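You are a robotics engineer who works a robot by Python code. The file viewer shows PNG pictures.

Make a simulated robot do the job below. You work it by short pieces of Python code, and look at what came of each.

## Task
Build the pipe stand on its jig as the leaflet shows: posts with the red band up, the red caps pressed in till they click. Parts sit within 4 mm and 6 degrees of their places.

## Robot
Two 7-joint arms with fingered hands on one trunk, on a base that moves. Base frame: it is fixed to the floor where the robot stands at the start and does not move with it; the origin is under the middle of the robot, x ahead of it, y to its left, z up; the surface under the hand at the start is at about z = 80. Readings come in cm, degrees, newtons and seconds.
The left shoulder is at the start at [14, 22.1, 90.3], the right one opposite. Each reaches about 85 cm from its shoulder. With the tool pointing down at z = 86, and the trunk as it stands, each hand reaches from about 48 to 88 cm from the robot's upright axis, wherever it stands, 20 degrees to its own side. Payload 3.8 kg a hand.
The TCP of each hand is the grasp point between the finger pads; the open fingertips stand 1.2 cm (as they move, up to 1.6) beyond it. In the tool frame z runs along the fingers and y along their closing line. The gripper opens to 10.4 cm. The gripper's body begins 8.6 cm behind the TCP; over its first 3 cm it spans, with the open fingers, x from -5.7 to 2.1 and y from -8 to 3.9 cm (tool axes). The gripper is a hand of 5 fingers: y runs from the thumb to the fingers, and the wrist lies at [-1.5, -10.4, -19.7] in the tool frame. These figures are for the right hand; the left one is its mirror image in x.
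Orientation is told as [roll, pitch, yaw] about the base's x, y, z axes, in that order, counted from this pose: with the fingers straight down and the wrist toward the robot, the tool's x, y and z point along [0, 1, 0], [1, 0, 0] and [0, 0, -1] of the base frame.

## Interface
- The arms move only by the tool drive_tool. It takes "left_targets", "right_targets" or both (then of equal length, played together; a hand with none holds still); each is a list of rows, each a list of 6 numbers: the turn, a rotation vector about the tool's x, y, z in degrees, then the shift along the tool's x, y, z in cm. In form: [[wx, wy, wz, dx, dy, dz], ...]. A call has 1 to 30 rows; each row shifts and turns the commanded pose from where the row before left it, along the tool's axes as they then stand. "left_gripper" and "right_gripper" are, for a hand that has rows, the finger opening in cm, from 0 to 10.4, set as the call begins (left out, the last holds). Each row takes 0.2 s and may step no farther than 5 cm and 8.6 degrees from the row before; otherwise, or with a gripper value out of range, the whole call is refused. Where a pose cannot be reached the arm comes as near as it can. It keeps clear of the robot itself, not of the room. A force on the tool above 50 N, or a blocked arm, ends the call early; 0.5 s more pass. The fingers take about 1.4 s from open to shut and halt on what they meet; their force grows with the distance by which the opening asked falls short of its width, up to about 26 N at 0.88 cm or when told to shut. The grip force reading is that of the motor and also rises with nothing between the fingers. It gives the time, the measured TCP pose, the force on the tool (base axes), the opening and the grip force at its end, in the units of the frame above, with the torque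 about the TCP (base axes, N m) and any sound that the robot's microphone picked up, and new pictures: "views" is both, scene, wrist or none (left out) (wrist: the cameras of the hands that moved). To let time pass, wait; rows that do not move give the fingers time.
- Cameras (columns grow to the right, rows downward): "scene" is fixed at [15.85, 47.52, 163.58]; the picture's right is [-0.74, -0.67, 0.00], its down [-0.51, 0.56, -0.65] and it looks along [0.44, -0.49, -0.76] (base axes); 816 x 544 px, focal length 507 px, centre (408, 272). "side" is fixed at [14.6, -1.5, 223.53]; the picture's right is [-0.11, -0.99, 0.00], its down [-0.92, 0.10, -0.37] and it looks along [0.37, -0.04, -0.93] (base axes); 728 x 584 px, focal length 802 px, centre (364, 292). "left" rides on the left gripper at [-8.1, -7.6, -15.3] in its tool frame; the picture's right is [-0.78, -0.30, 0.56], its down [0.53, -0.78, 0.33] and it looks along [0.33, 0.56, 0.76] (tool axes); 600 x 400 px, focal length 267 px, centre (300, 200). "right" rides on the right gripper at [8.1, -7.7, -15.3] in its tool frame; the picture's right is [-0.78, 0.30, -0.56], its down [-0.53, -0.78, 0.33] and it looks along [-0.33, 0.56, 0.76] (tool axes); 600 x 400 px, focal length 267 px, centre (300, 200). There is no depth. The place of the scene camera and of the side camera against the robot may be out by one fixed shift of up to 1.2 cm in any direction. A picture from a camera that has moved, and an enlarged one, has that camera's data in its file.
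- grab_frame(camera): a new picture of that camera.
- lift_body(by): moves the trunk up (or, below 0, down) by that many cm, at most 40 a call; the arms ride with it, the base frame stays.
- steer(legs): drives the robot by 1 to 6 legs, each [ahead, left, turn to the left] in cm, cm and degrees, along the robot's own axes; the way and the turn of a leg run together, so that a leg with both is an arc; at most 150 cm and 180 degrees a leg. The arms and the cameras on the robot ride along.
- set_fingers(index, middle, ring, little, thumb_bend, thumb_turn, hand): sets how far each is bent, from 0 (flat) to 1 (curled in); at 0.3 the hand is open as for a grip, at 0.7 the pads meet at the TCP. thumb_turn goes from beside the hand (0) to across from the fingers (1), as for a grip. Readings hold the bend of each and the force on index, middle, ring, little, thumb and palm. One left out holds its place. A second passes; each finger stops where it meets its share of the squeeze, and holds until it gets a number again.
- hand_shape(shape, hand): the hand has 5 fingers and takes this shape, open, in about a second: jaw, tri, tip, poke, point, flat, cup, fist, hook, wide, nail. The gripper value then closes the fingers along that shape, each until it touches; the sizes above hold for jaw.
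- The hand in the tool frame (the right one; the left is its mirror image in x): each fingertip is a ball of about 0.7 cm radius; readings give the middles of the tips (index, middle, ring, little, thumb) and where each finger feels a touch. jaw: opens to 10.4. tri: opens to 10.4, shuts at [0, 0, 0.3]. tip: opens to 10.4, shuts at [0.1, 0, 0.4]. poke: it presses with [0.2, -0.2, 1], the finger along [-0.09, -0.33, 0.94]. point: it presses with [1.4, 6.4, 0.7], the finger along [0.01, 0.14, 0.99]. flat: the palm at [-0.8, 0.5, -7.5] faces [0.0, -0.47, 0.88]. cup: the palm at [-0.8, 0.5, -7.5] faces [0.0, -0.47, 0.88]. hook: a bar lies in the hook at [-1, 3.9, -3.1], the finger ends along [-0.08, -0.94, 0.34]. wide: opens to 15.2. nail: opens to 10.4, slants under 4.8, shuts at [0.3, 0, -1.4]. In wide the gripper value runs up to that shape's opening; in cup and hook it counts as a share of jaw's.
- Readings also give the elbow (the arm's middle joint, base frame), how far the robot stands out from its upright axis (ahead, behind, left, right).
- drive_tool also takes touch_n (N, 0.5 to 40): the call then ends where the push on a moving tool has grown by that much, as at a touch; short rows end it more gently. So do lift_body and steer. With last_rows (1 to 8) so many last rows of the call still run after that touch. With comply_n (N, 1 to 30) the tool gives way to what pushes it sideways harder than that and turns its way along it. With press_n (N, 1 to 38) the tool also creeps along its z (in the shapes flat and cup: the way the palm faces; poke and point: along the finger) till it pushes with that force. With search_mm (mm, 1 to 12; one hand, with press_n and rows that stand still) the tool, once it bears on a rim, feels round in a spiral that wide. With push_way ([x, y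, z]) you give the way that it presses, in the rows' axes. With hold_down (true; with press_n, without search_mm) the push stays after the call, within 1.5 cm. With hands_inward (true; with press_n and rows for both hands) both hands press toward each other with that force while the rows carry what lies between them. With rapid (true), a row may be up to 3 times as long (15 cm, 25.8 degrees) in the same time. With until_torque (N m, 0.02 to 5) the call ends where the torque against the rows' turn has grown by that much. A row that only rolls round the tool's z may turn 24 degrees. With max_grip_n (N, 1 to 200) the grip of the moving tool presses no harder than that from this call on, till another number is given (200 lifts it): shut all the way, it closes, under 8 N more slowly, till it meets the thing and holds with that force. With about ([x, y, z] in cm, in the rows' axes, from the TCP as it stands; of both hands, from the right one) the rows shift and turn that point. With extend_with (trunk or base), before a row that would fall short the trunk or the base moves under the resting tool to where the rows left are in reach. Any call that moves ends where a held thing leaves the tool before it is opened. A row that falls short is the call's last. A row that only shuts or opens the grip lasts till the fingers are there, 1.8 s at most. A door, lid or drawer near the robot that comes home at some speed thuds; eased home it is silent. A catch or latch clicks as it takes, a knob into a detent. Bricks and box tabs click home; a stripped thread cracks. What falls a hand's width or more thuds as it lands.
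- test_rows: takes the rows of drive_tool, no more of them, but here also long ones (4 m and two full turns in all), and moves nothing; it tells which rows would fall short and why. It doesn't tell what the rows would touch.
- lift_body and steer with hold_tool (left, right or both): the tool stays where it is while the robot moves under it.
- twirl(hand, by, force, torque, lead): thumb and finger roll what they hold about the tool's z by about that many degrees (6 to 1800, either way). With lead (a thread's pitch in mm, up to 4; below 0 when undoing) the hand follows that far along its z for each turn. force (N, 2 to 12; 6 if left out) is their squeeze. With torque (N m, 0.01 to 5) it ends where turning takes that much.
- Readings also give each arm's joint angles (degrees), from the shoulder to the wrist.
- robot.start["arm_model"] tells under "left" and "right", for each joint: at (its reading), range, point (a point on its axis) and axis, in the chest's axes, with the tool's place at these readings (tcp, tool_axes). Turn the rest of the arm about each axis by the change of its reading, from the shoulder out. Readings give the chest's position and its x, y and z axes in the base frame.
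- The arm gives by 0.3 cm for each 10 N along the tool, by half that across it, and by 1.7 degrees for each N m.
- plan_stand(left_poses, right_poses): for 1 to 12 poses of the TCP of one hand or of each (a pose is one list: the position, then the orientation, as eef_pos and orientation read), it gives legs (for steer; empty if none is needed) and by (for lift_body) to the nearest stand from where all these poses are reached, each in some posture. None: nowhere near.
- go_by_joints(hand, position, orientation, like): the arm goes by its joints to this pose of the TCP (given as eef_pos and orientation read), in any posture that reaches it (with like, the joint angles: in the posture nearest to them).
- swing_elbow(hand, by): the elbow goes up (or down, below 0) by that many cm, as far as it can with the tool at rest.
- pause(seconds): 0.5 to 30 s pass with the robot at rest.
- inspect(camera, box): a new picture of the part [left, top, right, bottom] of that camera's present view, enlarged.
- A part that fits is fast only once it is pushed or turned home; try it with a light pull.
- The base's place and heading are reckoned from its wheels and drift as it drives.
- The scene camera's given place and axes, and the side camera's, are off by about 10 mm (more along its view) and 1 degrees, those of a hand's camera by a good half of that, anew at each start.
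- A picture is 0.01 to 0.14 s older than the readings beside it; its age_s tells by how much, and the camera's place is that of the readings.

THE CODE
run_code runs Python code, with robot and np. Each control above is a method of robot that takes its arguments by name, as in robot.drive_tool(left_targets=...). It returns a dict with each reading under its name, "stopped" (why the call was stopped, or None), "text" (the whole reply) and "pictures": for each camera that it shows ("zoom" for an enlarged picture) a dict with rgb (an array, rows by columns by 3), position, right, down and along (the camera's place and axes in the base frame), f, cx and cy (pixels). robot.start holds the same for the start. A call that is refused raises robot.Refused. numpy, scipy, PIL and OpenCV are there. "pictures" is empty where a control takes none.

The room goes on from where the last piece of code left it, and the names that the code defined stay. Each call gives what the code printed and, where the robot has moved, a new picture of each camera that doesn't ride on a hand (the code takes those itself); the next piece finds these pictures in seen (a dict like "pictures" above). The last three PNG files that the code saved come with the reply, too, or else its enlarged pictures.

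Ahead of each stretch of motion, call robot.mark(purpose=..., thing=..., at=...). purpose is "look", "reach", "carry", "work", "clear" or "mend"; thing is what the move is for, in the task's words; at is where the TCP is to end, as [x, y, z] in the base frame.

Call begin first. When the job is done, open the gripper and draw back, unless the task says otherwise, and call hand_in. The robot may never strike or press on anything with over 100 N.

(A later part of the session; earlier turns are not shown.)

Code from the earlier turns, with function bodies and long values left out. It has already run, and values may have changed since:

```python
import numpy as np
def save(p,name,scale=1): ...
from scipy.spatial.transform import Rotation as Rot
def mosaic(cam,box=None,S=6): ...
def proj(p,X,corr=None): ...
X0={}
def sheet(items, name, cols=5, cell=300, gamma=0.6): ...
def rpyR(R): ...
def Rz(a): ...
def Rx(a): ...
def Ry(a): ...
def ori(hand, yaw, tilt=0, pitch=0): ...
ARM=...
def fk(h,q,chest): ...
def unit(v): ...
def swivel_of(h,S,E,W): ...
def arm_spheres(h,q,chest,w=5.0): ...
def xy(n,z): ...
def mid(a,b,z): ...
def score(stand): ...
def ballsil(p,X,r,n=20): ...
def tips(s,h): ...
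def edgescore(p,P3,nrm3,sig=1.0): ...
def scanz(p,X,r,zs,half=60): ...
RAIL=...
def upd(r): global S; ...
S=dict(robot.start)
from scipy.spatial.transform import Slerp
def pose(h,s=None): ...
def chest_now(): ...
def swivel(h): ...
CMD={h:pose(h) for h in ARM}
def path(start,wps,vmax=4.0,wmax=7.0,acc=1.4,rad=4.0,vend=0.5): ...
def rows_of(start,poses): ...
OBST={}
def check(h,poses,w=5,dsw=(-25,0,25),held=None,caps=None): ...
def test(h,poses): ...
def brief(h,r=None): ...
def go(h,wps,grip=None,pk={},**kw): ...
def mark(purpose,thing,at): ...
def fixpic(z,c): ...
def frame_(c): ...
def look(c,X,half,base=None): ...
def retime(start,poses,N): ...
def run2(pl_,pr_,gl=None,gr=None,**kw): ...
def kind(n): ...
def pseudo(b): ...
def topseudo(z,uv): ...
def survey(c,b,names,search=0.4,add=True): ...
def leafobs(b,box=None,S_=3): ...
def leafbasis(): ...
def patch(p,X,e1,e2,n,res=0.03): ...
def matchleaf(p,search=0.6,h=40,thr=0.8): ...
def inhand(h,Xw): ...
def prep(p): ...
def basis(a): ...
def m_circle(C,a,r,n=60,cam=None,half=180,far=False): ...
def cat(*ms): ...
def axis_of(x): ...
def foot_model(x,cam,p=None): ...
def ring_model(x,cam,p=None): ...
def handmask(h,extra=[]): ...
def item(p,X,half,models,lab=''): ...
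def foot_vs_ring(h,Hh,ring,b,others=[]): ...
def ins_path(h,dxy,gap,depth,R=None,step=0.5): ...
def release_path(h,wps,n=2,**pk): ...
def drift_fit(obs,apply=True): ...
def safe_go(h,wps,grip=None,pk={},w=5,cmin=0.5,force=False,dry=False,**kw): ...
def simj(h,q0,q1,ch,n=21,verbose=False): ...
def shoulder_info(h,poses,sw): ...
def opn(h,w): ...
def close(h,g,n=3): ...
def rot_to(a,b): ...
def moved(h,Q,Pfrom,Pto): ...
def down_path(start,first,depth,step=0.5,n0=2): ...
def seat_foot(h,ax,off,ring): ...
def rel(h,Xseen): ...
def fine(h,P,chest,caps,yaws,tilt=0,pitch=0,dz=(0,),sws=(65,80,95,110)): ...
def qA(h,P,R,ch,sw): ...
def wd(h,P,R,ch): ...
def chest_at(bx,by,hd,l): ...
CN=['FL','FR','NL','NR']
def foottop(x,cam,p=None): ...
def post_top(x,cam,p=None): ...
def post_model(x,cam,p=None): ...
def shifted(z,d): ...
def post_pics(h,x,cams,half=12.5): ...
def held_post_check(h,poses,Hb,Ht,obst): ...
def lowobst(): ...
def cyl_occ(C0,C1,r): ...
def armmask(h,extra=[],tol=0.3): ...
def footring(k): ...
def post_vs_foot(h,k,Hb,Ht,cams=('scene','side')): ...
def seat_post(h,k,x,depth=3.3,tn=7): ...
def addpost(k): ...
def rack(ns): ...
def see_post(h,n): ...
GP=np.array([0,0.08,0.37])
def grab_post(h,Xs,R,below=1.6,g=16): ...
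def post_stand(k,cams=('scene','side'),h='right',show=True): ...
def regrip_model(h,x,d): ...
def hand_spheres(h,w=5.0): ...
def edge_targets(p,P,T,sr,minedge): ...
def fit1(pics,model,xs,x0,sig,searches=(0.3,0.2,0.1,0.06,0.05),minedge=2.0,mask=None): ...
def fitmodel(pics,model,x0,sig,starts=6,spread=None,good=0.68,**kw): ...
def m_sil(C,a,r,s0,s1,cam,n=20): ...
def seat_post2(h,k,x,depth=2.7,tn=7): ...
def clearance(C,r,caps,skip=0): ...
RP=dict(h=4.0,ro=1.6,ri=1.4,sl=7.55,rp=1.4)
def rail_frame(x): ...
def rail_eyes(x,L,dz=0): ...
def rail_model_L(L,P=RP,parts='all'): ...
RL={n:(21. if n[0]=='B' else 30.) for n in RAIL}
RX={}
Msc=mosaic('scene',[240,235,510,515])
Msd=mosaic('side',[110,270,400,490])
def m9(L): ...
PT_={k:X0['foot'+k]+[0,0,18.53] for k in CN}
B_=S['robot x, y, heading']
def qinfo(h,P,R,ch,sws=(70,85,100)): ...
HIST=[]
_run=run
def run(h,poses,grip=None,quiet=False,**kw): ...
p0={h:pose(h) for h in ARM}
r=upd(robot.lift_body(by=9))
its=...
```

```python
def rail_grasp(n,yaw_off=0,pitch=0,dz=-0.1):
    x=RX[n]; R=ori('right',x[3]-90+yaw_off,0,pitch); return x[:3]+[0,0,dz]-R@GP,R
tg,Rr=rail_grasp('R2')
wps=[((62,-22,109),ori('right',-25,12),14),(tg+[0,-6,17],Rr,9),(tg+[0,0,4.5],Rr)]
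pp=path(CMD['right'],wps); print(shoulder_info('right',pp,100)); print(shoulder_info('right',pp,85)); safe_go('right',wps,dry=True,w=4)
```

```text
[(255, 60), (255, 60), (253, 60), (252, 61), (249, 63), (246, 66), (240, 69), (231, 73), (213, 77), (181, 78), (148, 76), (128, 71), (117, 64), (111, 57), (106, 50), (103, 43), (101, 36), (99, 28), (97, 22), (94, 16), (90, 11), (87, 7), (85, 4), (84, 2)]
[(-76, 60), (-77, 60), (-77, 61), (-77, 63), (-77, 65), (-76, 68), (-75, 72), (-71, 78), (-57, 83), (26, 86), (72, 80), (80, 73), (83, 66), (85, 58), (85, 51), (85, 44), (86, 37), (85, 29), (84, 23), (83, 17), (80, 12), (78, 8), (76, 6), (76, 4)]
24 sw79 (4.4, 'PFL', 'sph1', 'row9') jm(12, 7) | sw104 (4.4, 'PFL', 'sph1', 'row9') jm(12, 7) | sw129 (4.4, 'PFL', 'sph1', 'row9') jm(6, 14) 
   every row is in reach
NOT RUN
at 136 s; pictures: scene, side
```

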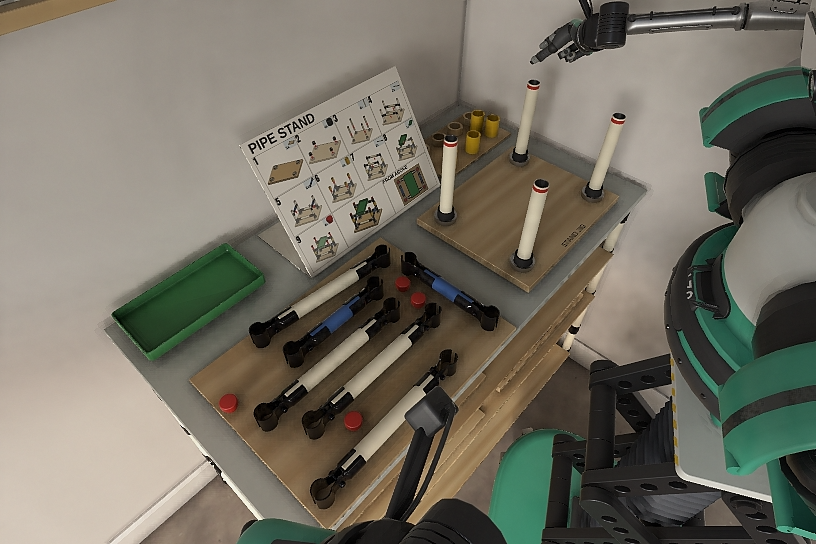

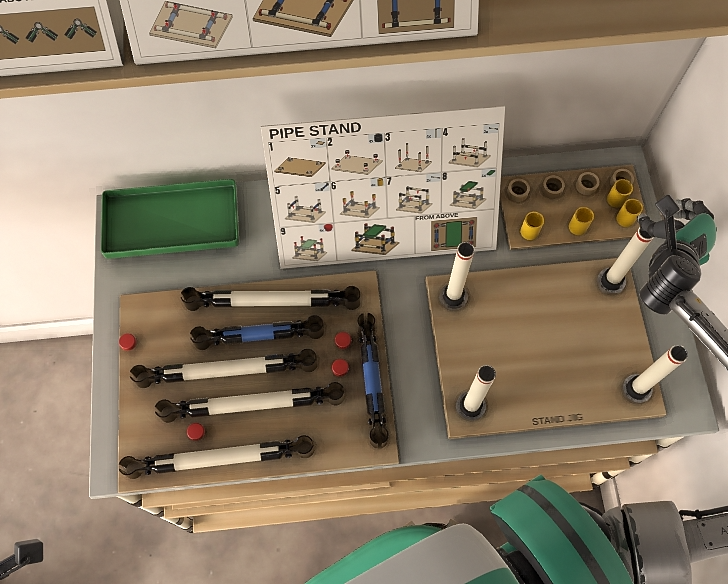

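```python
def rail_pics(c,x,L,b=None,halves=(4,4,9)):
    e=rail_eyes(x,L); out=[]
    for X,hf in zip(e+[x[:3]],halves):
        if hf is None: continue
        z=look(c,X,hf,b)
        if z is not None: out.append(z); z['at']=X; z['half']=hf
    return out
def fullmask(h,extra=[]):
    C,r=arm_spheres(h,S[h+'_joint angles'],chest_now(),max(S[h+'_width'],1)); hm=handmask(h,extra)
    def m(p,P,t):
        ok=hm(p,P,t); d=P-t; L=np.linalg.norm(d,axis=1); d/=L[:,None]
        for i,(c,rr) in enumerate(zip(C,r)):
            if i<5 or (p['cam']==h and i>=21): continue
            s=d@(c-t); ok&=~((np.linalg.norm(np.cross(d,c-t),axis=1)<rr)&(s<L-1)&(s>0))
        return ok
    return m
def see_rail(h,n):
    b=frame_(h); L=RL[n]; ps=rail_pics(h,RX[n],L,b)
    x,inf=fitmodel(ps,rail_model_L(L),RX[n],[.2,.2,.03,.2,.05,.1],mask=fullmask(h),starts=3); print(x,x-RX[n],inf)
    sheet([item(p,p['at'],p['half'],[(rail_model_L(L),x)]) for p in ps],'a.png',cols=3,cell=480,gamma=0.5); return x
mark('reach','white rail',tg)
r=run('right',pp,4.0); print(S['right_joint angles'])
xr=see_rail('right','R2'); save(frame_('right'),'b.png',1.5)
print(check('right',[(tg,Rr)],w=4,dsw=(-10,0)))
```

```text
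t141.7 right p [59.15 19.27 87.92] rpy [-0.  -0.2 -0.5] err [0.31 0.2  0.32] [-0.  -0.2  0. ] F [0.4, -0.2, -1.0] w 3.85 g 0.1 ff [0.0, 0.1, 0.1, 0.0, 0.1, 0.1] sw 68 elb [42.41, -14.4, 111.0] lift -31.1
   > right joints allow a turn about the tool's z of: [40.0, -120.0]
[66.7, 3.7, -79.2, 64.2, 25.1, -83.5, 87.9]
[59.06 19.03 82.84 89.34 -0.    0.04] [ 0.14 -0.04  0.01 -0.16  0.01  0.02] {'inl': 0.79, 'n': 151, 'sd': array([0.01, 0.01, 0.02, 0.05, 0.05, 0.1 ])}
sw57 (4.9, 'table', 'sph14', 'row0') jm(23, 0) | sw67 (4.9, 'table', 'sph14', 'row0') jm(25, 0)
at 142 s; pictures: scene, side, a.png, b.png
```

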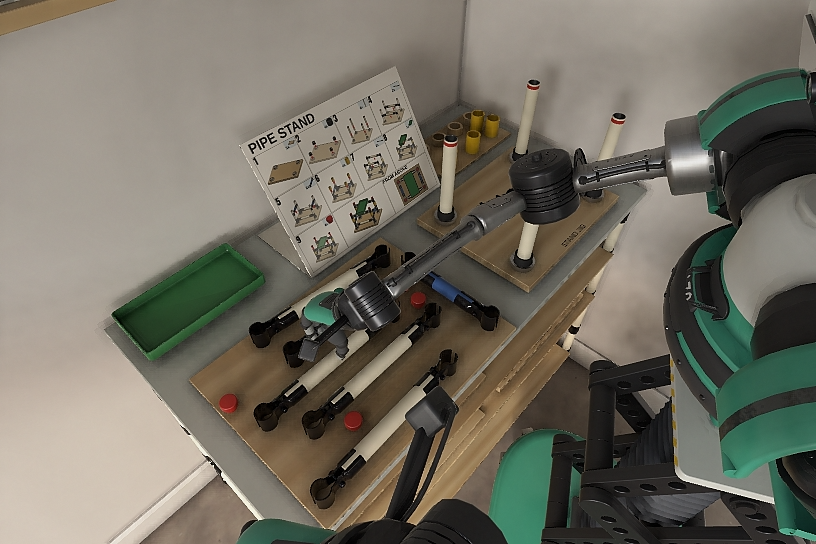

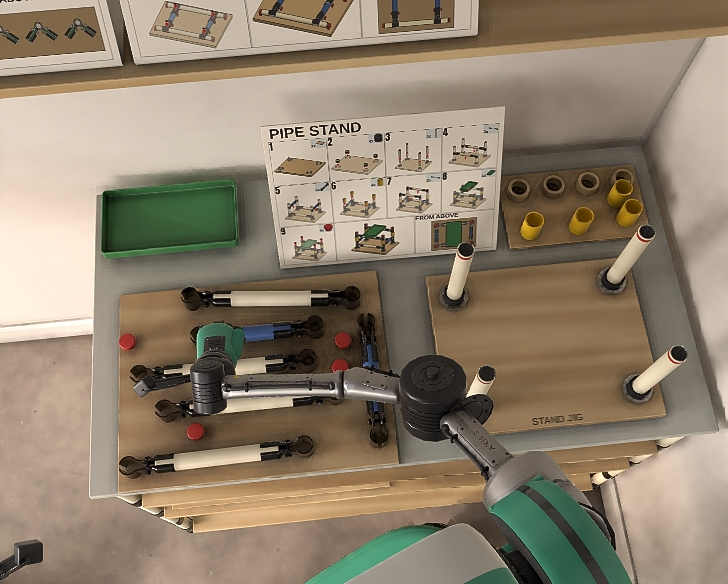

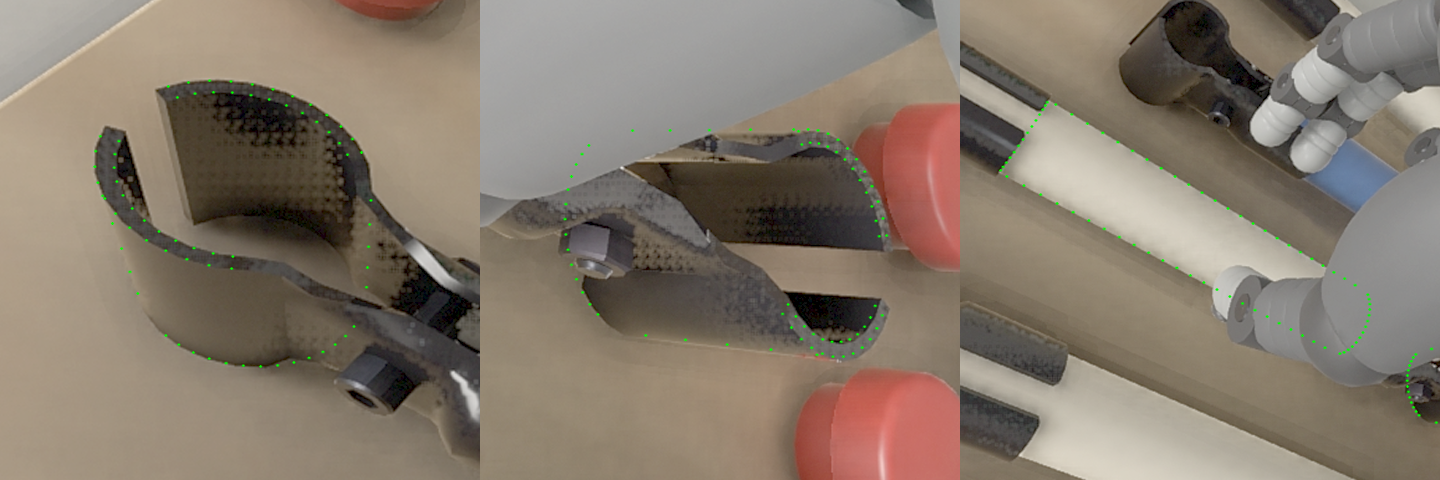

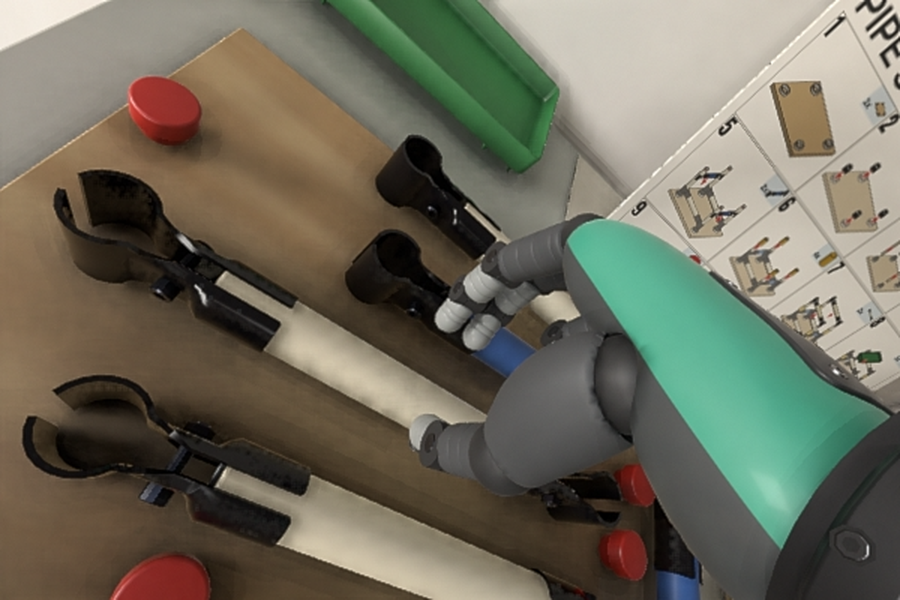

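```python
def jac(h,q,ch):
    p,R,pts,axs=fk(h,q,ch); return p,R,np.vstack([np.cross(axs,p-pts).T/30.,axs.T]),pts
def simik(h,q0,ch,c0,poses,k=0.0,qref=None,sub=3,W=None,kl=0.0):
    q=np.array(q0,float); p_,R_,_,_=jac(h,q,ch); dp=p_-c0[0]; dR=R_@c0[1].T; out=[]; rng=ARM[h]['rng']
    seq=retime(c0,poses,len(poses)*sub); Wi=np.diag(np.ones(7) if W is None else W)
    for i,(p,R) in enumerate(seq):
        for it in range(2):
            pc,Rc,J,pts=jac(h,q,ch); e=np.r_[(p+dp-pc)/30.,Rot.from_matrix(dR@R@Rc.T).as_rotvec()]
            Jp=Wi@J.T@np.linalg.inv(J@Wi@J.T+1e-4*np.eye(6)); d=Jp@e
            if it==0 and k: d+=(np.eye(7)-Jp@J)@np.radians((rng.mean(1) if qref is None else qref)-q)*k/sub
            q=np.clip(q+np.degrees(d),rng[:,0],rng[:,1])
        if (i+1)%sub==0: out.append(q.copy())
    return out
def swq(h,q,ch): p,R,pts,axs=fk(h,q,ch); return swivel_of(h,pts[1],pts[3],pts[5])
h,q0,ch,c0,poses,q1,ch1=HIST[-1]; print(q1,swq(h,q1,ch))
for k in (0,0.03,0.1,0.3):
    Q=simik(h,q0,ch,c0,poses,k); print(k,Q[-1].round(),[int(swq(h,q,ch)) for q in Q])
zs=look('side',S['right_elbow'],14); zc=look('scene',S['right_elbow'],14)
C,r_=arm_spheres('right',S['right_joint angles'],chest_now())
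sheet([(z,proj(z,S['right_elbow']),z['f']*14/np.dot(np.array(S['right_elbow'])-z['position'],z['along']),[ballsil(z,c,rr,40) for c,rr in zip(C[24:],r_[24:])],'') for z in(zs,zc)],'a.png',cols=2,cell=700)
```

```text
[ 66.7   3.7 -79.2  64.2  25.1 -83.5  87.9] 67.5733478234457
0 [ 67.   4. -81.  65.  26. -83.  89.] [104, 104, 104, 103, 102, 101, 99, 96, 92, 87, 82, 79, 75, 73, 72, 70, 70, 69, 69, 69, 69, 69, 68, 68]
0.03 [ 59.   2. -67.  65.  13. -86.  82.] [104, 104, 104, 104, 103, 101, 99, 96, 92, 87, 81, 76, 72, 69, 67, 64, 63, 61, 60, 59, 57, 56, 54, 53]
0.1 [ 48.  -5. -50.  65.  -5. -87.  71.] [105, 105, 105, 104, 104, 103, 101, 98, 93, 87, 79, 72, 67, 62, 58, 55, 52, 49, 46, 43, 40, 37, 34, 31]
0.3 [ 40. -14. -33.  65. -22. -84.  60.] [105, 105, 105, 105, 105, 104, 103, 100, 95, 86, 75, 66, 58, 51, 45, 40, 35, 30, 26, 22, 18, 15, 12, 10]
at 142 s; pictures: a.png
```

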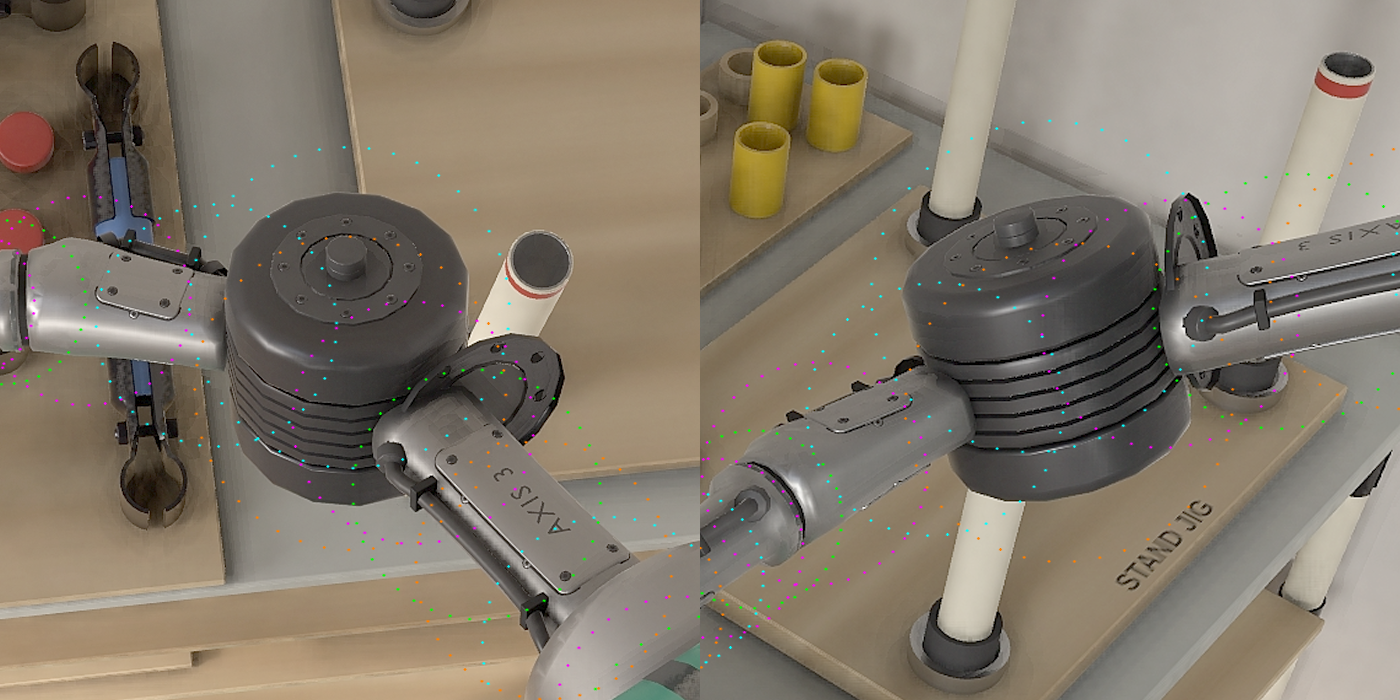

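```python
_as=arm_spheres
def arm_spheres(h,q,chest,w=5.0):
    C,r=_as(h,q,chest,w); p,R,pts,axs=fk(h,q,chest); a=unit(pts[2]-pts[1])
    return np.vstack([C[:-7],pts[1]+23.5*a,C[-7:]]),np.r_[r[:-7],4.6,r[-7:]]
def check(h,poses,w=5,caps=None,q0=None,c0=None,ch=None,verbose=False,ret=False,**k):
    ch=ch or chest_now(); Q=simik(h,S[h+'_joint angles'] if q0 is None else q0,ch,c0 or CMD[h],poses); wh=(99,);wa=(99,);jm=(999,); rng=ARM[h]['rng']
    for i,q in enumerate(Q):
        C,r=arm_spheres(h,q,ch,w); cp=OBST if caps is None else caps
        c=clearance(C[:21],r[:21],cp,skip=21); c2=clearance(C[21:],r[21:],cp)
        if c[0]<wh[0]: wh=(round(float(c[0]),1),c[1],c[2],'row%d'%i)
        if c2[0]<wa[0]: wa=(round(float(c2[0]),1),c2[1],c2[2]+21,'row%d'%i)
        m=np.minimum(q-rng[:,0],rng[:,1]-q)
        if m.min()<jm[0]: jm=(int(m.min()),'j%d'%(m.argmin()+1),'row%d'%i)
        if verbose: print(i,poses[i][0],q.round(),int(swq(h,q,ch)),round(c2[0],1),c2[1])
    s='hand %s arm %s joint %s end q %s sw %d'%(wh,wa,jm,Q[-1].round().astype(int).tolist(),swq(h,Q[-1],ch))
    return (s,Q[-1]) if ret else s
def grab_rail(h,x,R,g=24,dz=-0.1):
    p,Rm=pose(h); dyaw=((x[3]-90-rpyR(Rm)[2]+90)%180)-90; R=Rz(dyaw)@CMD[h][1]
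    tg=rel(h,x[:3])+[0,0,dz]-R@GP; pp=path(CMD[h],[(tg+[0,0,2.2],R,1),(tg,R)]); print(dyaw,check(h,pp,w=4)); run(h,pp); close(h,g)
    p,Rm=pose(h); return Rm.T@(x[:3]-p),Rm.T@rail_frame(x)
Hc,HRr=grab_rail('right',xr,Rr); print(Hc,S['right_fingertips'])
def x_of(c,R):
    u=R[:,0]; yaw=np.degrees(np.arctan2(u[1],u[0])); sl=np.degrees(np.arcsin(u[2])); M=(Rz(yaw)@Ry(-sl)).T@R
    return np.r_[c,yaw,sl,np.degrees(np.arctan2(M[2,1],M[1,1]))]
def held_rail(h,Hc,HRr,L,show=True,sig=[.2,.2,.15,1.5,1.5,3]):
    p,Rm=pose(h); x0=x_of(p+Rm@Hc,Rm@HRr); b=frame_(h); ps=rail_pics(h,x0,L,b)
    x,inf=fitmodel(ps,rail_model_L(L),x0,sig,mask=fullmask(h),searches=(0.6,0.4,0.2,0.1,0.06),starts=4); print('held',x,x-x0,inf)
    if show: sheet([item(q,q['at'],q['half'],[(rail_model_L(L),x)]) for q in ps],'a.png',cols=3,cell=480,gamma=0.5)
    return Rm.T@(x[:3]-p),Rm.T@rail_frame(x)
Hc,HRr=held_rail('right',Hc,HRr,30)
```

```text
-0.16295036397262663 hand (9.0, 'table', 0, 'row0') arm (5.3, 'PNL', 27, 'row0') joint (24, 'j2', 'row3') end q [63, 2, -81, 58, 23, -78, 90] sw 67
t142.9 right p [58.8  19.03 83.21] rpy [ 0.  -0.2 -0.4] err [0.13 0.2  0.43] [-0.   -0.2   0.27] F [-0.6, -0.3, 0.5] w 3.84 g 0.0 ff [0.0, 0.9, 0.0, 0.1, 0.0, 0.1] sw 67 elb [41.32, -13.79, 109.29] lift -31.1
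   > right joints allow a turn about the tool's z of: [30.0, -110.0]
t145.7 right p [59.01 19.08 83.01] rpy [ 0.  -0.2 -0.4] err [0.34 0.25 0.23] [-0.   -0.2   0.27] F [0.0, 0.0, -0.5] w 2.15 g 24.6 ff [12.1, 9.9, 0.0, 0.0, 22.2, 0.0] sw 67 elb [40.98, -13.97, 109.22] lift -31.1
   > right joints allow a turn about the tool's z of: [30.0, -110.0]
[-0.05  0.05  0.17] [[0.83, 1.77, 0.46], [-0.91, 1.73, 0.27], [-2.41, -0.43, -6.51], [-3.77, -0.48, -7.04], [-0.01, -1.75, 0.37]]
held [58.99 19.06 82.9  89.33 -0.07  0.22] [-0.07  0.02  0.06 -0.   -0.07  0.18] {'inl': 0.73, 'n': 148, 'sd': array([0.04, 0.01, 0.08, 0.18, 0.3 , 0.35])}
at 146 s; pictures: scene, side, a.png
```

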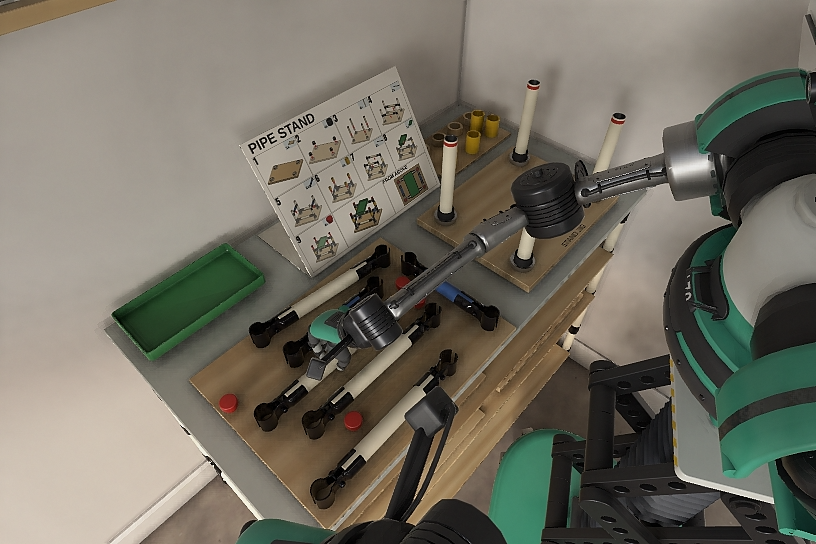

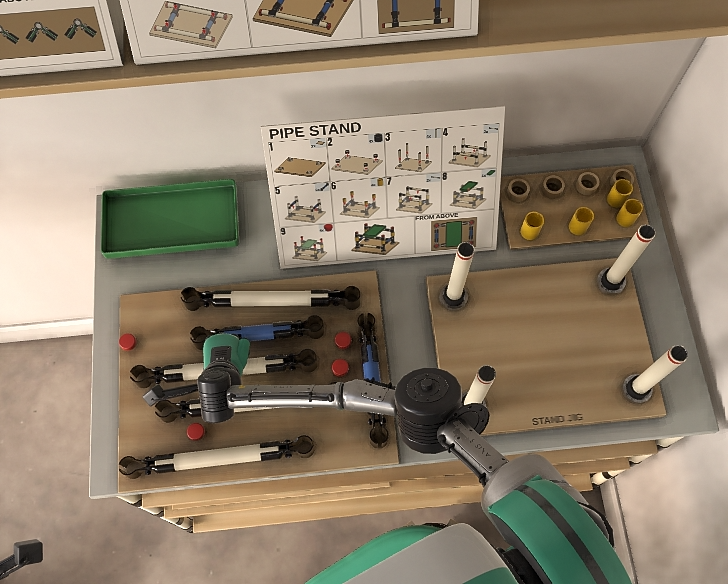

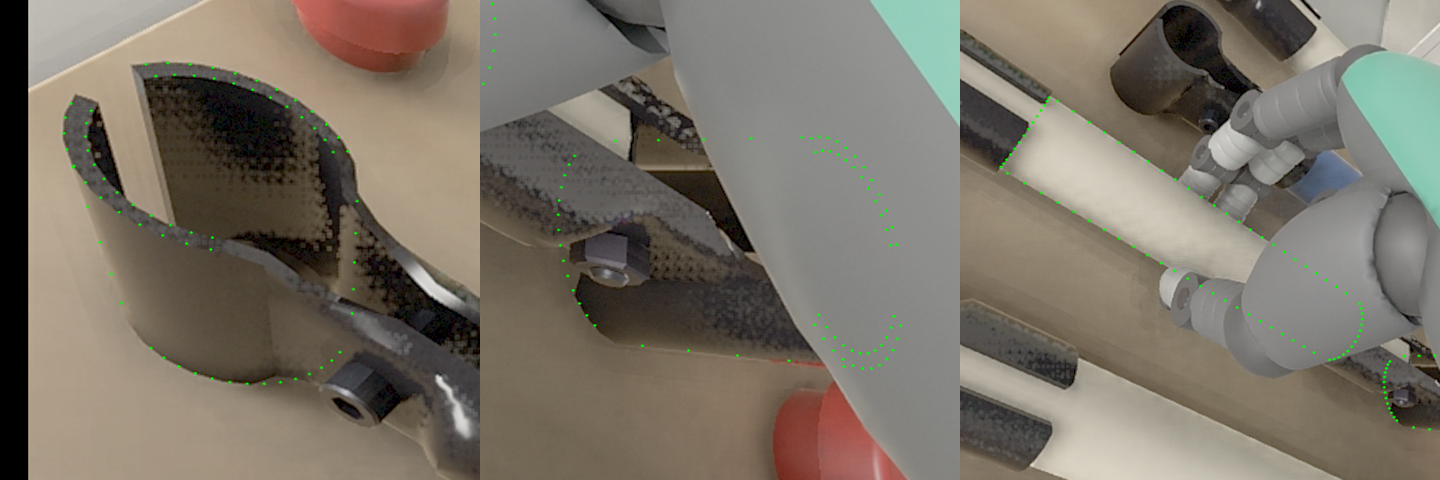

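```python
def recmd(h,d,rv=(0,0,0)): CMD[h]=(CMD[h][0]+np.array(d),Rot.from_rotvec(np.radians(rv)).as_matrix()@CMD[h][1])
recmd('right',[0.26,0.22,0.3],[0,-0.2,0.15])
def rail_target(ka,kb,z,near_yaw):
    a,b=PT_[ka],PT_[kb]; yaw=np.degrees(np.arctan2(*(a-b)[1::-1])); yaw=(yaw-near_yaw+90)%180-90+near_yaw
    return np.r_[(a+b)[:2]/2,z,yaw,0,0]
def tcp_for(x,Hc,HRr): R=rail_frame(x)@HRr.T; return x[:3]-R@Hc,R
def held_rail_check(poses,Hc,HRr,L):
    worst=(99,)
    for i,(p,R) in enumerate(poses):
        C=p+R@Hc+np.outer(np.linspace(-L/2,L/2,25),(R@HRr)[:,0]); c=clearance(C,np.full(25,2.3),OBST,skip=25)
        if c[0]<worst[0]: worst=(round(float(c[0]),1),c[1],i)
    return worst
xt=rail_target('FL','FR',106.5,90); hp,R2=tcp_for(xt,Hc,HRr); c0=CMD['right'][0]
wps=[(c0+[0,0,9],None,5),((62,2,109),R2,9),(hp+[-1,4,2.2],R2,2),(hp,R2)]
pp=path(CMD['right'],wps,vmax=3.6); print(held_rail_check(pp,Hc,HRr,30))
s_,q_=check('right',pp,w=2.5,ret=True); print(s_)
dn=path((hp,R2),[(hp-[0,0,19.6],R2)]); print('down',check('right',dn,w=4,q0=q_,c0=(hp,R2)))
mark('carry','white rail',hp)
r=safe_go('right',wps,pk=dict(vmax=3.6),w=2.5); print(S['right_joint angles'],S['right_ft_torque'])
```

```text
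(0.3, 'PFL', 22)
hand (3.8, 'PFL', 1, 'row16') arm (2.3, 'PNL', 27, 'row5') joint (12, 'j6', 'row8') end q [60, 105, -59, 108, 76, -54, 37] sw 97
down hand (8.0, 'PFR', 17, 'row7') arm (6.5, 'PFL', 22, 'row7') joint (36, 'j4', 'row0') end q [49, 94, -77, 99, 50, -31, 59] sw 112
23 hand (3.8, 'PFL', 1, 'row16') arm (2.3, 'PNL', 27, 'row5') joint (12, 'j6', 'row8') end q [60, 105, -59, 108, 76, -54, 37] sw 97 
   every row is in reach
t151.4 right p [ 68.06 -39.25 106.46] rpy [ 0.3 -0.4  0.1] err [-0.31 -0.22 -0.15] [ 0.23  0.03 -0.06] F [0.3, 1.4, -4.1] w 2.14 g 24.2 ff [11.7, 10.1, 0.1, 0.2, 21.6, 0.1] sw 98 elb [27.49, -54.18, 128.11] lift -31.1
   > right joints allow a turn about the tool's z of: [80.0, -120.0]
[60.0, 106.2, -59.0, 108.2, 76.9, -54.1, 36.7] [0.0, 0.0, -0.01]
at 151 s; pictures: scene, side
```

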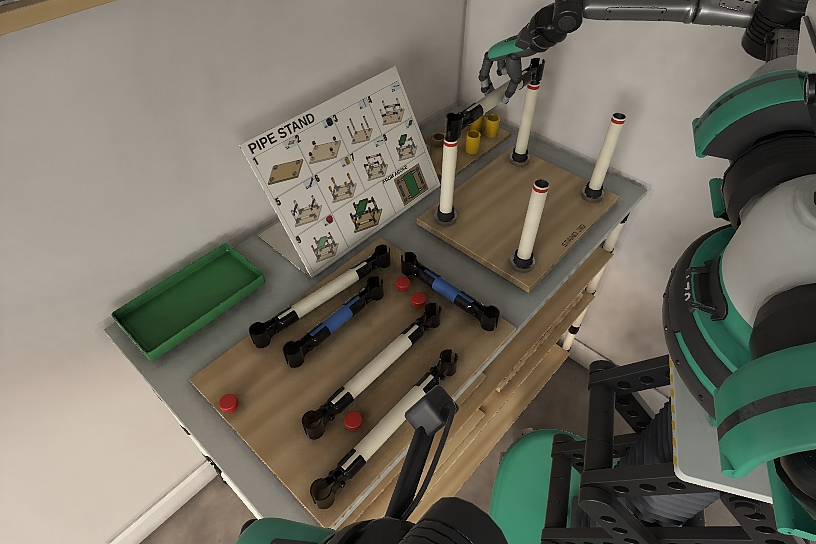

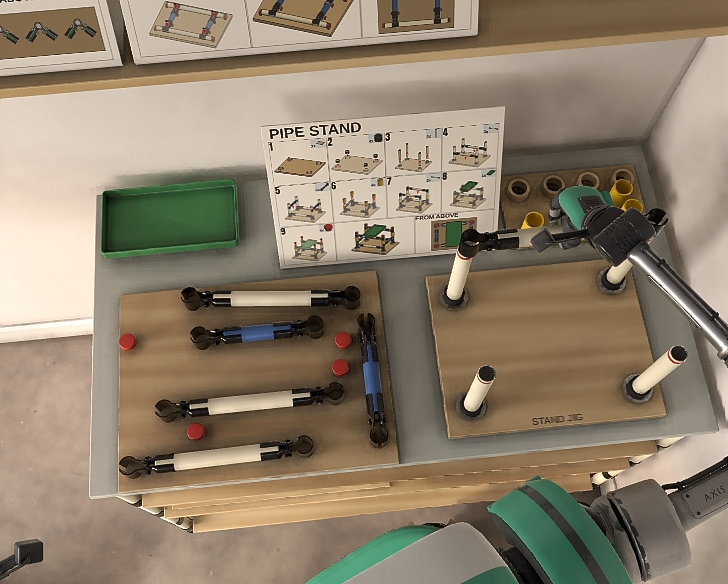

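```python
def post_known(k):
    a=unit(PT_[k]-(X0['foot'+k]-[0,0,2.5])); return np.r_[PT_[k],np.degrees(np.arctan(a[:2]/a[2]))]
def post_side(x,cam,p=None):
    C=x[:3]; a=axis_of(x[3:5])
    return cat(m_circle(C-0.3*a,a,1.405,24,cam,70),m_circle(C-1.1*a,a,1.405,24,cam,70),m_sil(C,a,1.4,-4,-0.4,cam,12))
def rail_vs_posts(h,Hc,HRr,L,ks,x0=None,cams=('scene','side'),sig=[.3,.3,.2,1.5,1.5,3]):
    p,Rm=pose(h); x0=x_of(p+Rm@Hc,Rm@HRr) if x0 is None else x0; b=frame_(h); M=rail_model_L(L); ps=[]
    E=rail_eyes(x0,L); E=[min(E,key=lambda e:np.linalg.norm(e-PT_[k])) for k in ks]
    for c in cams+(h,):
        for k,e in zip(ks,E):
            X=e-[0,0,1.2]; z=look(c,X,5,b if c==h else None)
            if z is not None: z['at']=X; z['half']=4.6; z['k']=k; ps.append(z)
    z=look(h,x0[:3],9,b); z['at']=x0[:3]; z['half']=9; z['k']=None; ps.append(z)
    fm=fullmask(h,[(e+[0,0,dz],1.65) for e in [] for dz in(-1,0,1)])
    def m(x,cam,p):
        d=x[6:9] if p['cam']==h else np.zeros(3)
        P,T=cat(M(x[:6],cam+d),*[post_side(post_known(k),cam+d) for k in ks]); return P-d,T
    x,inf=fitmodel(ps,m,np.r_[x0,0,0,0],list(sig)+[.15,.15,.1],mask=fm,searches=(0.6,0.4,0.2,0.1,0.06),starts=3,good=0.6)
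    print('rail',x,inf)
    for k in ks:
        e=min(rail_eyes(x,L,-2),key=lambda e:np.linalg.norm(e-PT_[k])); print('  eye bottom - top of',k,e-PT_[k])
    sheet([item(q,q['at'],q['half'],[(m,x)],q['cam']+' '+str(q['k'])) for q in ps],'a.png',cols=4,cell=400,gamma=0.5)
    return x[:6]
xr=rail_vs_posts('right',Hc,HRr,30,['FL','FR'])
```

```text
rail [ 68.25 -39.25 106.31  90.67  -0.14   0.6   -0.05   0.03   0.08] {'inl': 0.68, 'n': 776, 'sd': array([0.01, 0.01, 0.01, 0.04, 0.04, 0.19, 0.01, 0.01, 0.02])}
  eye bottom - top of FL [-0.31 -0.26  0.84]
  eye bottom - top of FR [ 0.09 -0.14  0.91]
at 151 s; pictures: a.png
```

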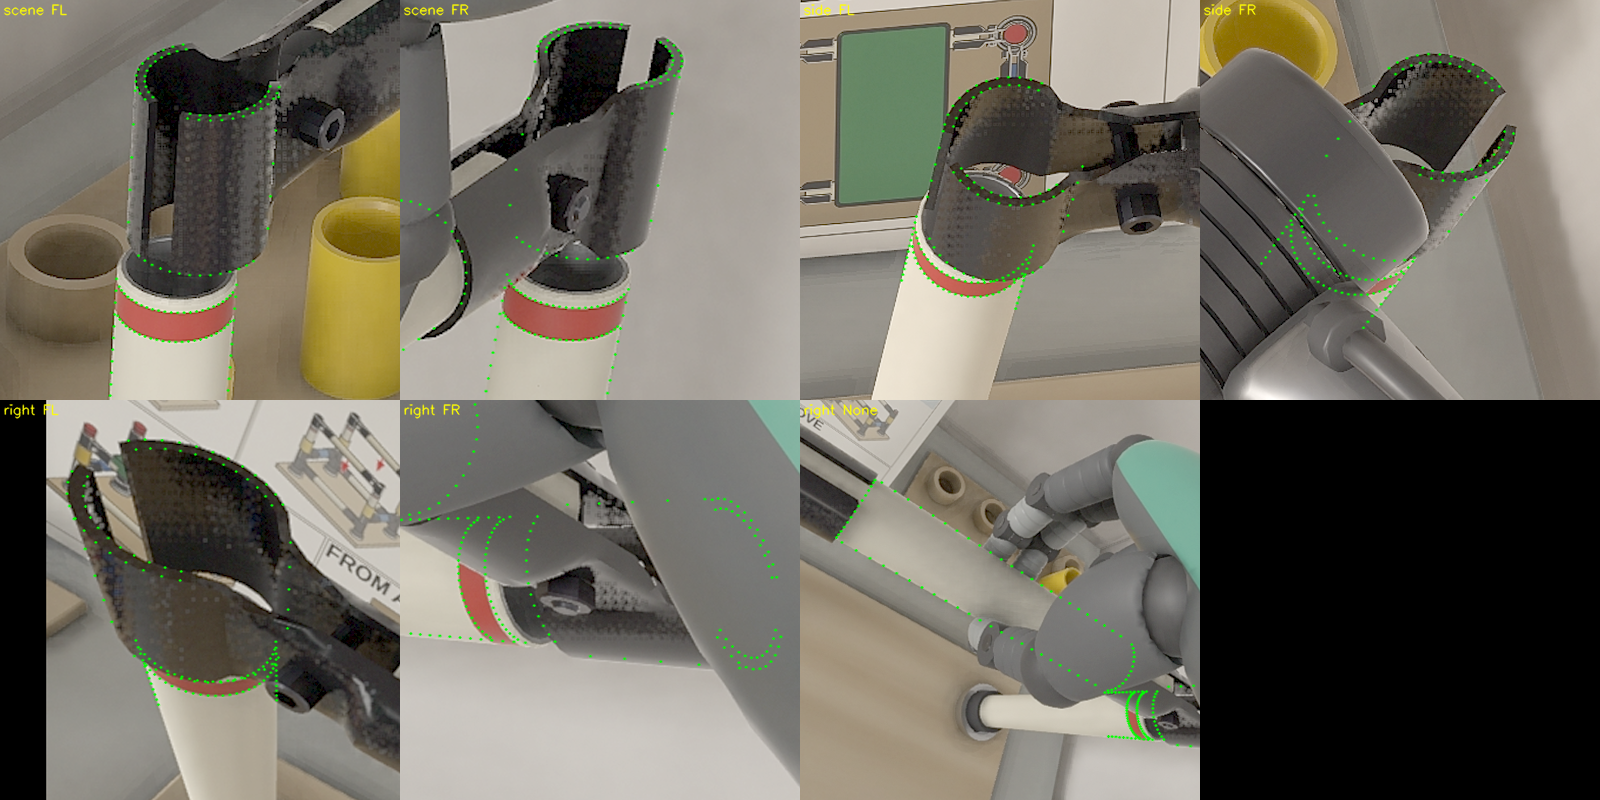

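```python
def engage_rail(h,xr,ks,gap=0.3,depth=2.2,tn=6,bias=(0,0,0)):
    xt=rail_target(ks[0],ks[1],103.43+2+gap,xr[3]); xt[:3]+=bias; Q=rail_frame(xt)@rail_frame(xr).T
    p1,R1=moved(h,Q,xr[:3],xt[:3]); p0,R0_=CMD[h]; sl=Slerp([0,1],Rot.from_matrix(np.array([R0_,R1])))
    pp=[(p0+(p1-p0)*np.array([f,f,g]),sl([f]).as_matrix()[0]) for f,g in((0.45,0.25),(0.9,0.6),(1,1))]
    pp+=[(p1-[0,0,dz],R1) for dz in np.linspace(0.25,depth+gap,7)]
    mark('carry','rail',pp[-1][0]); r=run(h,pp,touch_n=tn); dep=p1[2]-gap-pose(h)[0][2]; print('eyes on the posts by',round(dep,2),S[h+'_ft_torque']); return r,dep
r,dep=engage_rail('right',xr,['FL','FR'])
def peek(Xs,cams=('scene','side'),half=5,name='a.png',cell=400):
    its=[]
    for c in cams:
        for X in Xs:
            z=look(c,X,half)
            if z is not None: its.append(item(z,X,half,[],c))
    sheet(its,name,cols=min(4,len(its)),cell=cell,gamma=0.55)
peek([PT_['FL'],PT_['FR']])
```

```text
t153.7 right p [ 68.06 -39.   103.38] rpy [ 0.3 -1.  -0.8] err [-0.4  -0.16 -0.15] [ 0.08  0.03 -0.19] F [-0.3, -0.2, -3.6] w 2.14 g 24.1 ff [11.8, 10.1, 0.0, 0.1, 21.6, 0.0] sw 101 elb [27.69, -54.1, 128.2] lift -31.1
   > right joints allow a turn about the tool's z of: [90.0, -130.0]
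eyes on the posts by 2.35 [0.01, 0.0, 0.03]
at 154 s; pictures: scene, side, a.png
```

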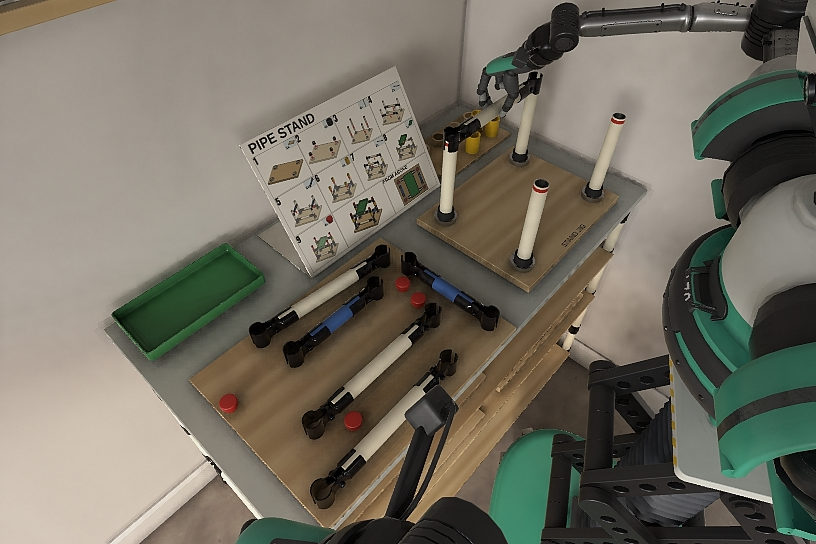

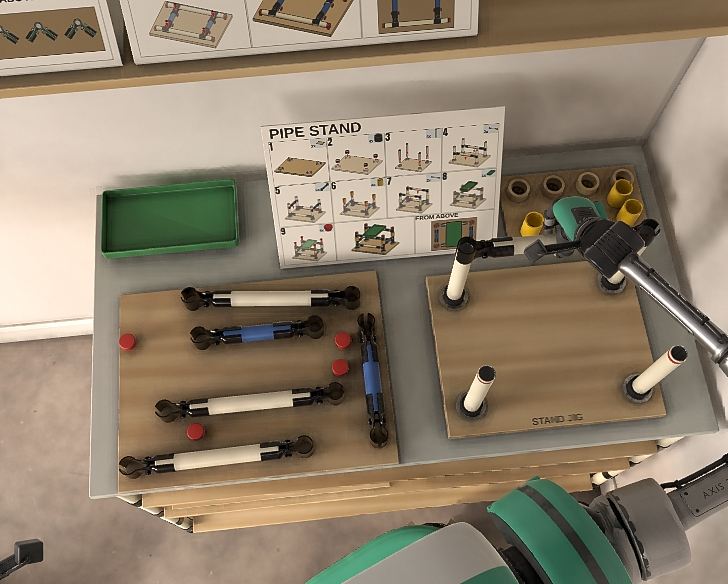

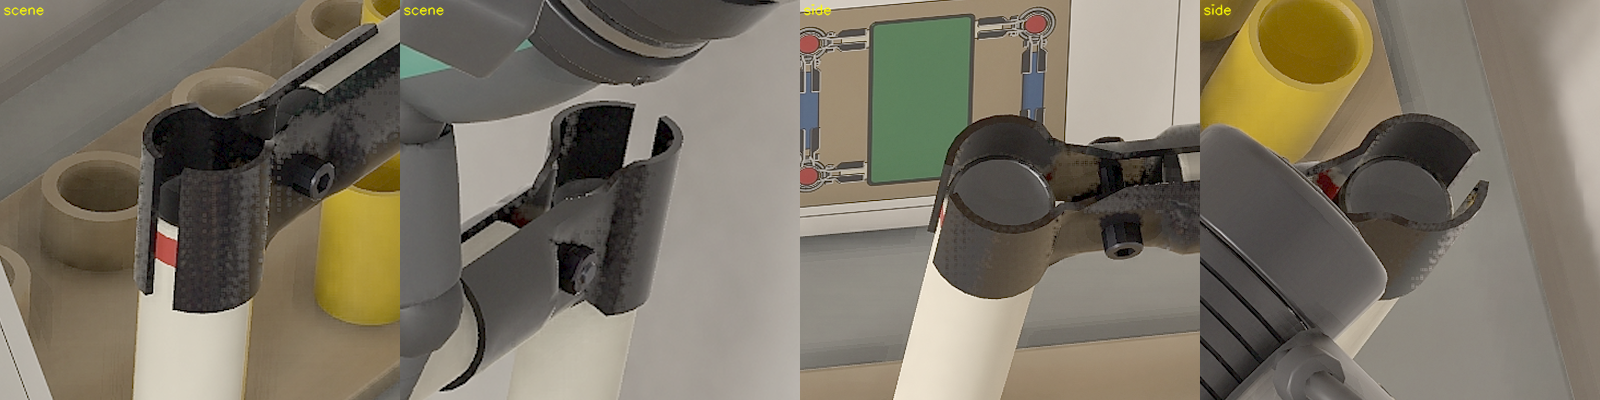

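```python
def slide_rail(h,ks,zfrom,zto,extra=0.15,vmax=1.7):
    f=(zfrom-zto)/18.5; d=(sum(X0['foot'+k]-PT_[k] for k in ks)/2*f)*[1,1,0]+[0,0,zto-zfrom-extra]
    p,R=CMD[h]; pp=path(CMD[h],[(p+d,R)],vmax=vmax,acc=0.6,vend=0.25); print(check(h,pp,w=4))
    mark('carry','rail',p+d); return run(h,pp+[pp[-1]])
def rail_placed(h,ks,z,L,yaw,cams=('scene','side')):
    x0=np.r_[(X0['foot'+ks[0]]+X0['foot'+ks[1]])[:2]/2,z,rail_target(ks[0],ks[1],z,yaw)[3],0,0]; ps=[]
    for c in cams: ps+=rail_pics(c,x0,L,halves=(4.5,4.5,None))
    occ=sum([cyl_occ(X0['foot'+k]*[1,1,0]+[0,0,z+2.2],PT_[k],1.45) for k in ks],[])
    x,inf=fitmodel(ps,rail_model_L(L),x0,[.15,.15,.3,.4,.5,1],mask=fullmask(h,occ),starts=3,good=0.5); print('placed',x,'off',x-x0,inf['inl'])
    sheet([item(q,q['at'],q['half'],[(rail_model_L(L),x)],q['cam']) for q in ps],'a.png',cols=4,cell=400,gamma=0.5); return x
r=slide_rail('right',['FL','FR'],103.23,86.9)
x=rail_placed('right',['FL','FR'],86.9,30,90)
```

```text
hand (7.8, 'PFR', 17, 'row11') arm (6.7, 'PFL', 22, 'row11') joint (34, 'j4', 'row0') end q [49, 95, -78, 101, 48, -31, 62] sw 112
t156.5 right p [ 68.06 -39.12  87.06] rpy [ 0.3 -1.  -0.8] err [-0.35 -0.18  0.01] [ 0.08  0.03 -0.19] F [1.6, -0.7, -2.1] w 2.14 g 24.3 ff [12.3, 10.3, 0.0, 0.0, 21.7, 0.0] sw 113 elb [31.85, -52.75, 123.61] lift -31.1
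   > right joints allow a turn about the tool's z of: [170.0, -10.0]
placed [ 68.15 -39.11  86.92  89.82  -0.05   0.29] off [-0.14  0.07  0.02 -0.07 -0.05  0.29] 0.71
at 156 s; pictures: scene, side, a.png
```

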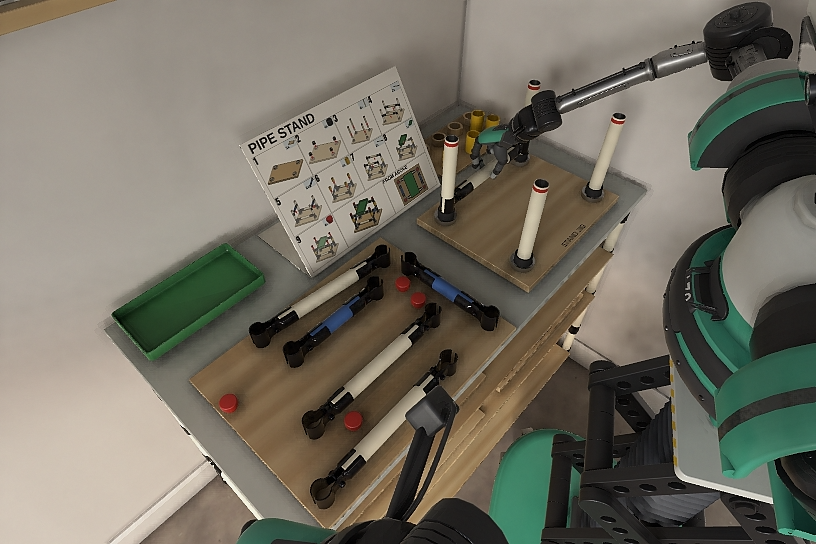

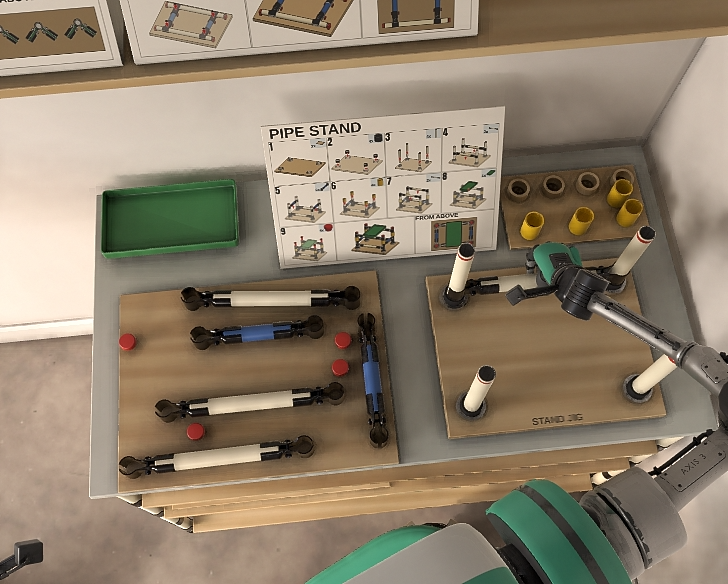

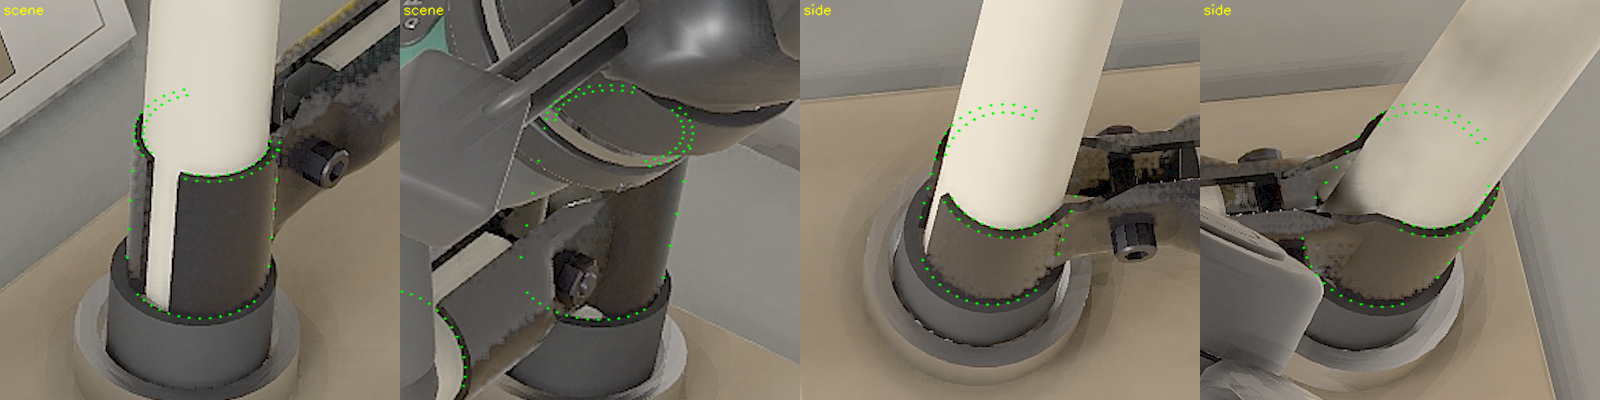

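```python
recmd('right',[-0.3,-0.18,-0.05])
def simseq(h,segs,verbose=()):
    q=np.array(S[h+'_joint angles']); c=CMD[h]
    for i,(lab,wps,w) in enumerate(segs):
        pp=path(c,wps); s_,q=check(h,pp,w=w,q0=q,c0=c,ret=True,verbose=i in verbose); print(lab,len(pp),s_); c=pp[-1]
tg,Rr=rail_grasp('R4',pitch=-15,dz=0.15); c0=CMD['right'][0]
w1=[(c0+[0,0,5],None,3),((60,-38,109),None,7),((55,-5,109),Rr,10),(tg+[0,-3,14],Rr,7),(tg+[0,0,4.5],Rr)]
Rn=ori('right',-0.1,0,-15); hn=np.r_[47.27,-39,106.5]-Rn@GP
simseq('right',[('reach',w1,4),('down',[(tg,Rr)],4),('carry',[(tg+[0,0,9],None,5),((52,4,109),Rn,9),((53,-27,109),Rn,6),(hn+[0.5,1.5,2.2],Rn,2),(hn,Rn)],2.5),('slide',[(hn-[0,0,19.6],Rn)],2.5)])
```

```text
reach 26 hand (7.6, 'PFL', 0, 'row9') arm (0.8, 'PNL', 27, 'row18') joint (0, 'j6', 'row15') end q [62, 1, -78, 79, 35, -97, 96] sw 59
down 4 hand (9.0, 'table', 0, 'row0') arm (6.1, 'PNL', 27, 'row0') joint (18, 'j6', 'row0') end q [59, 0, -80, 74, 32, -92, 96] sw 59
carry 22 hand (5.4, 'PNL', 4, 'row15') arm (1.7, 'PNL', 27, 'row6') joint (0, 'j6', 'row7') end q [69, 137, -66, 139, 95, -62, 33] sw 105
slide 8 hand (7.8, 'PNR', 19, 'row5') arm (4.0, 'PNL', 22, 'row7') joint (4, 'j4', 'row1') end q [62, 120, -99, 132, 52, -38, 58] sw 118
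at 156 s; pictures: none, as the robot has not moved
```

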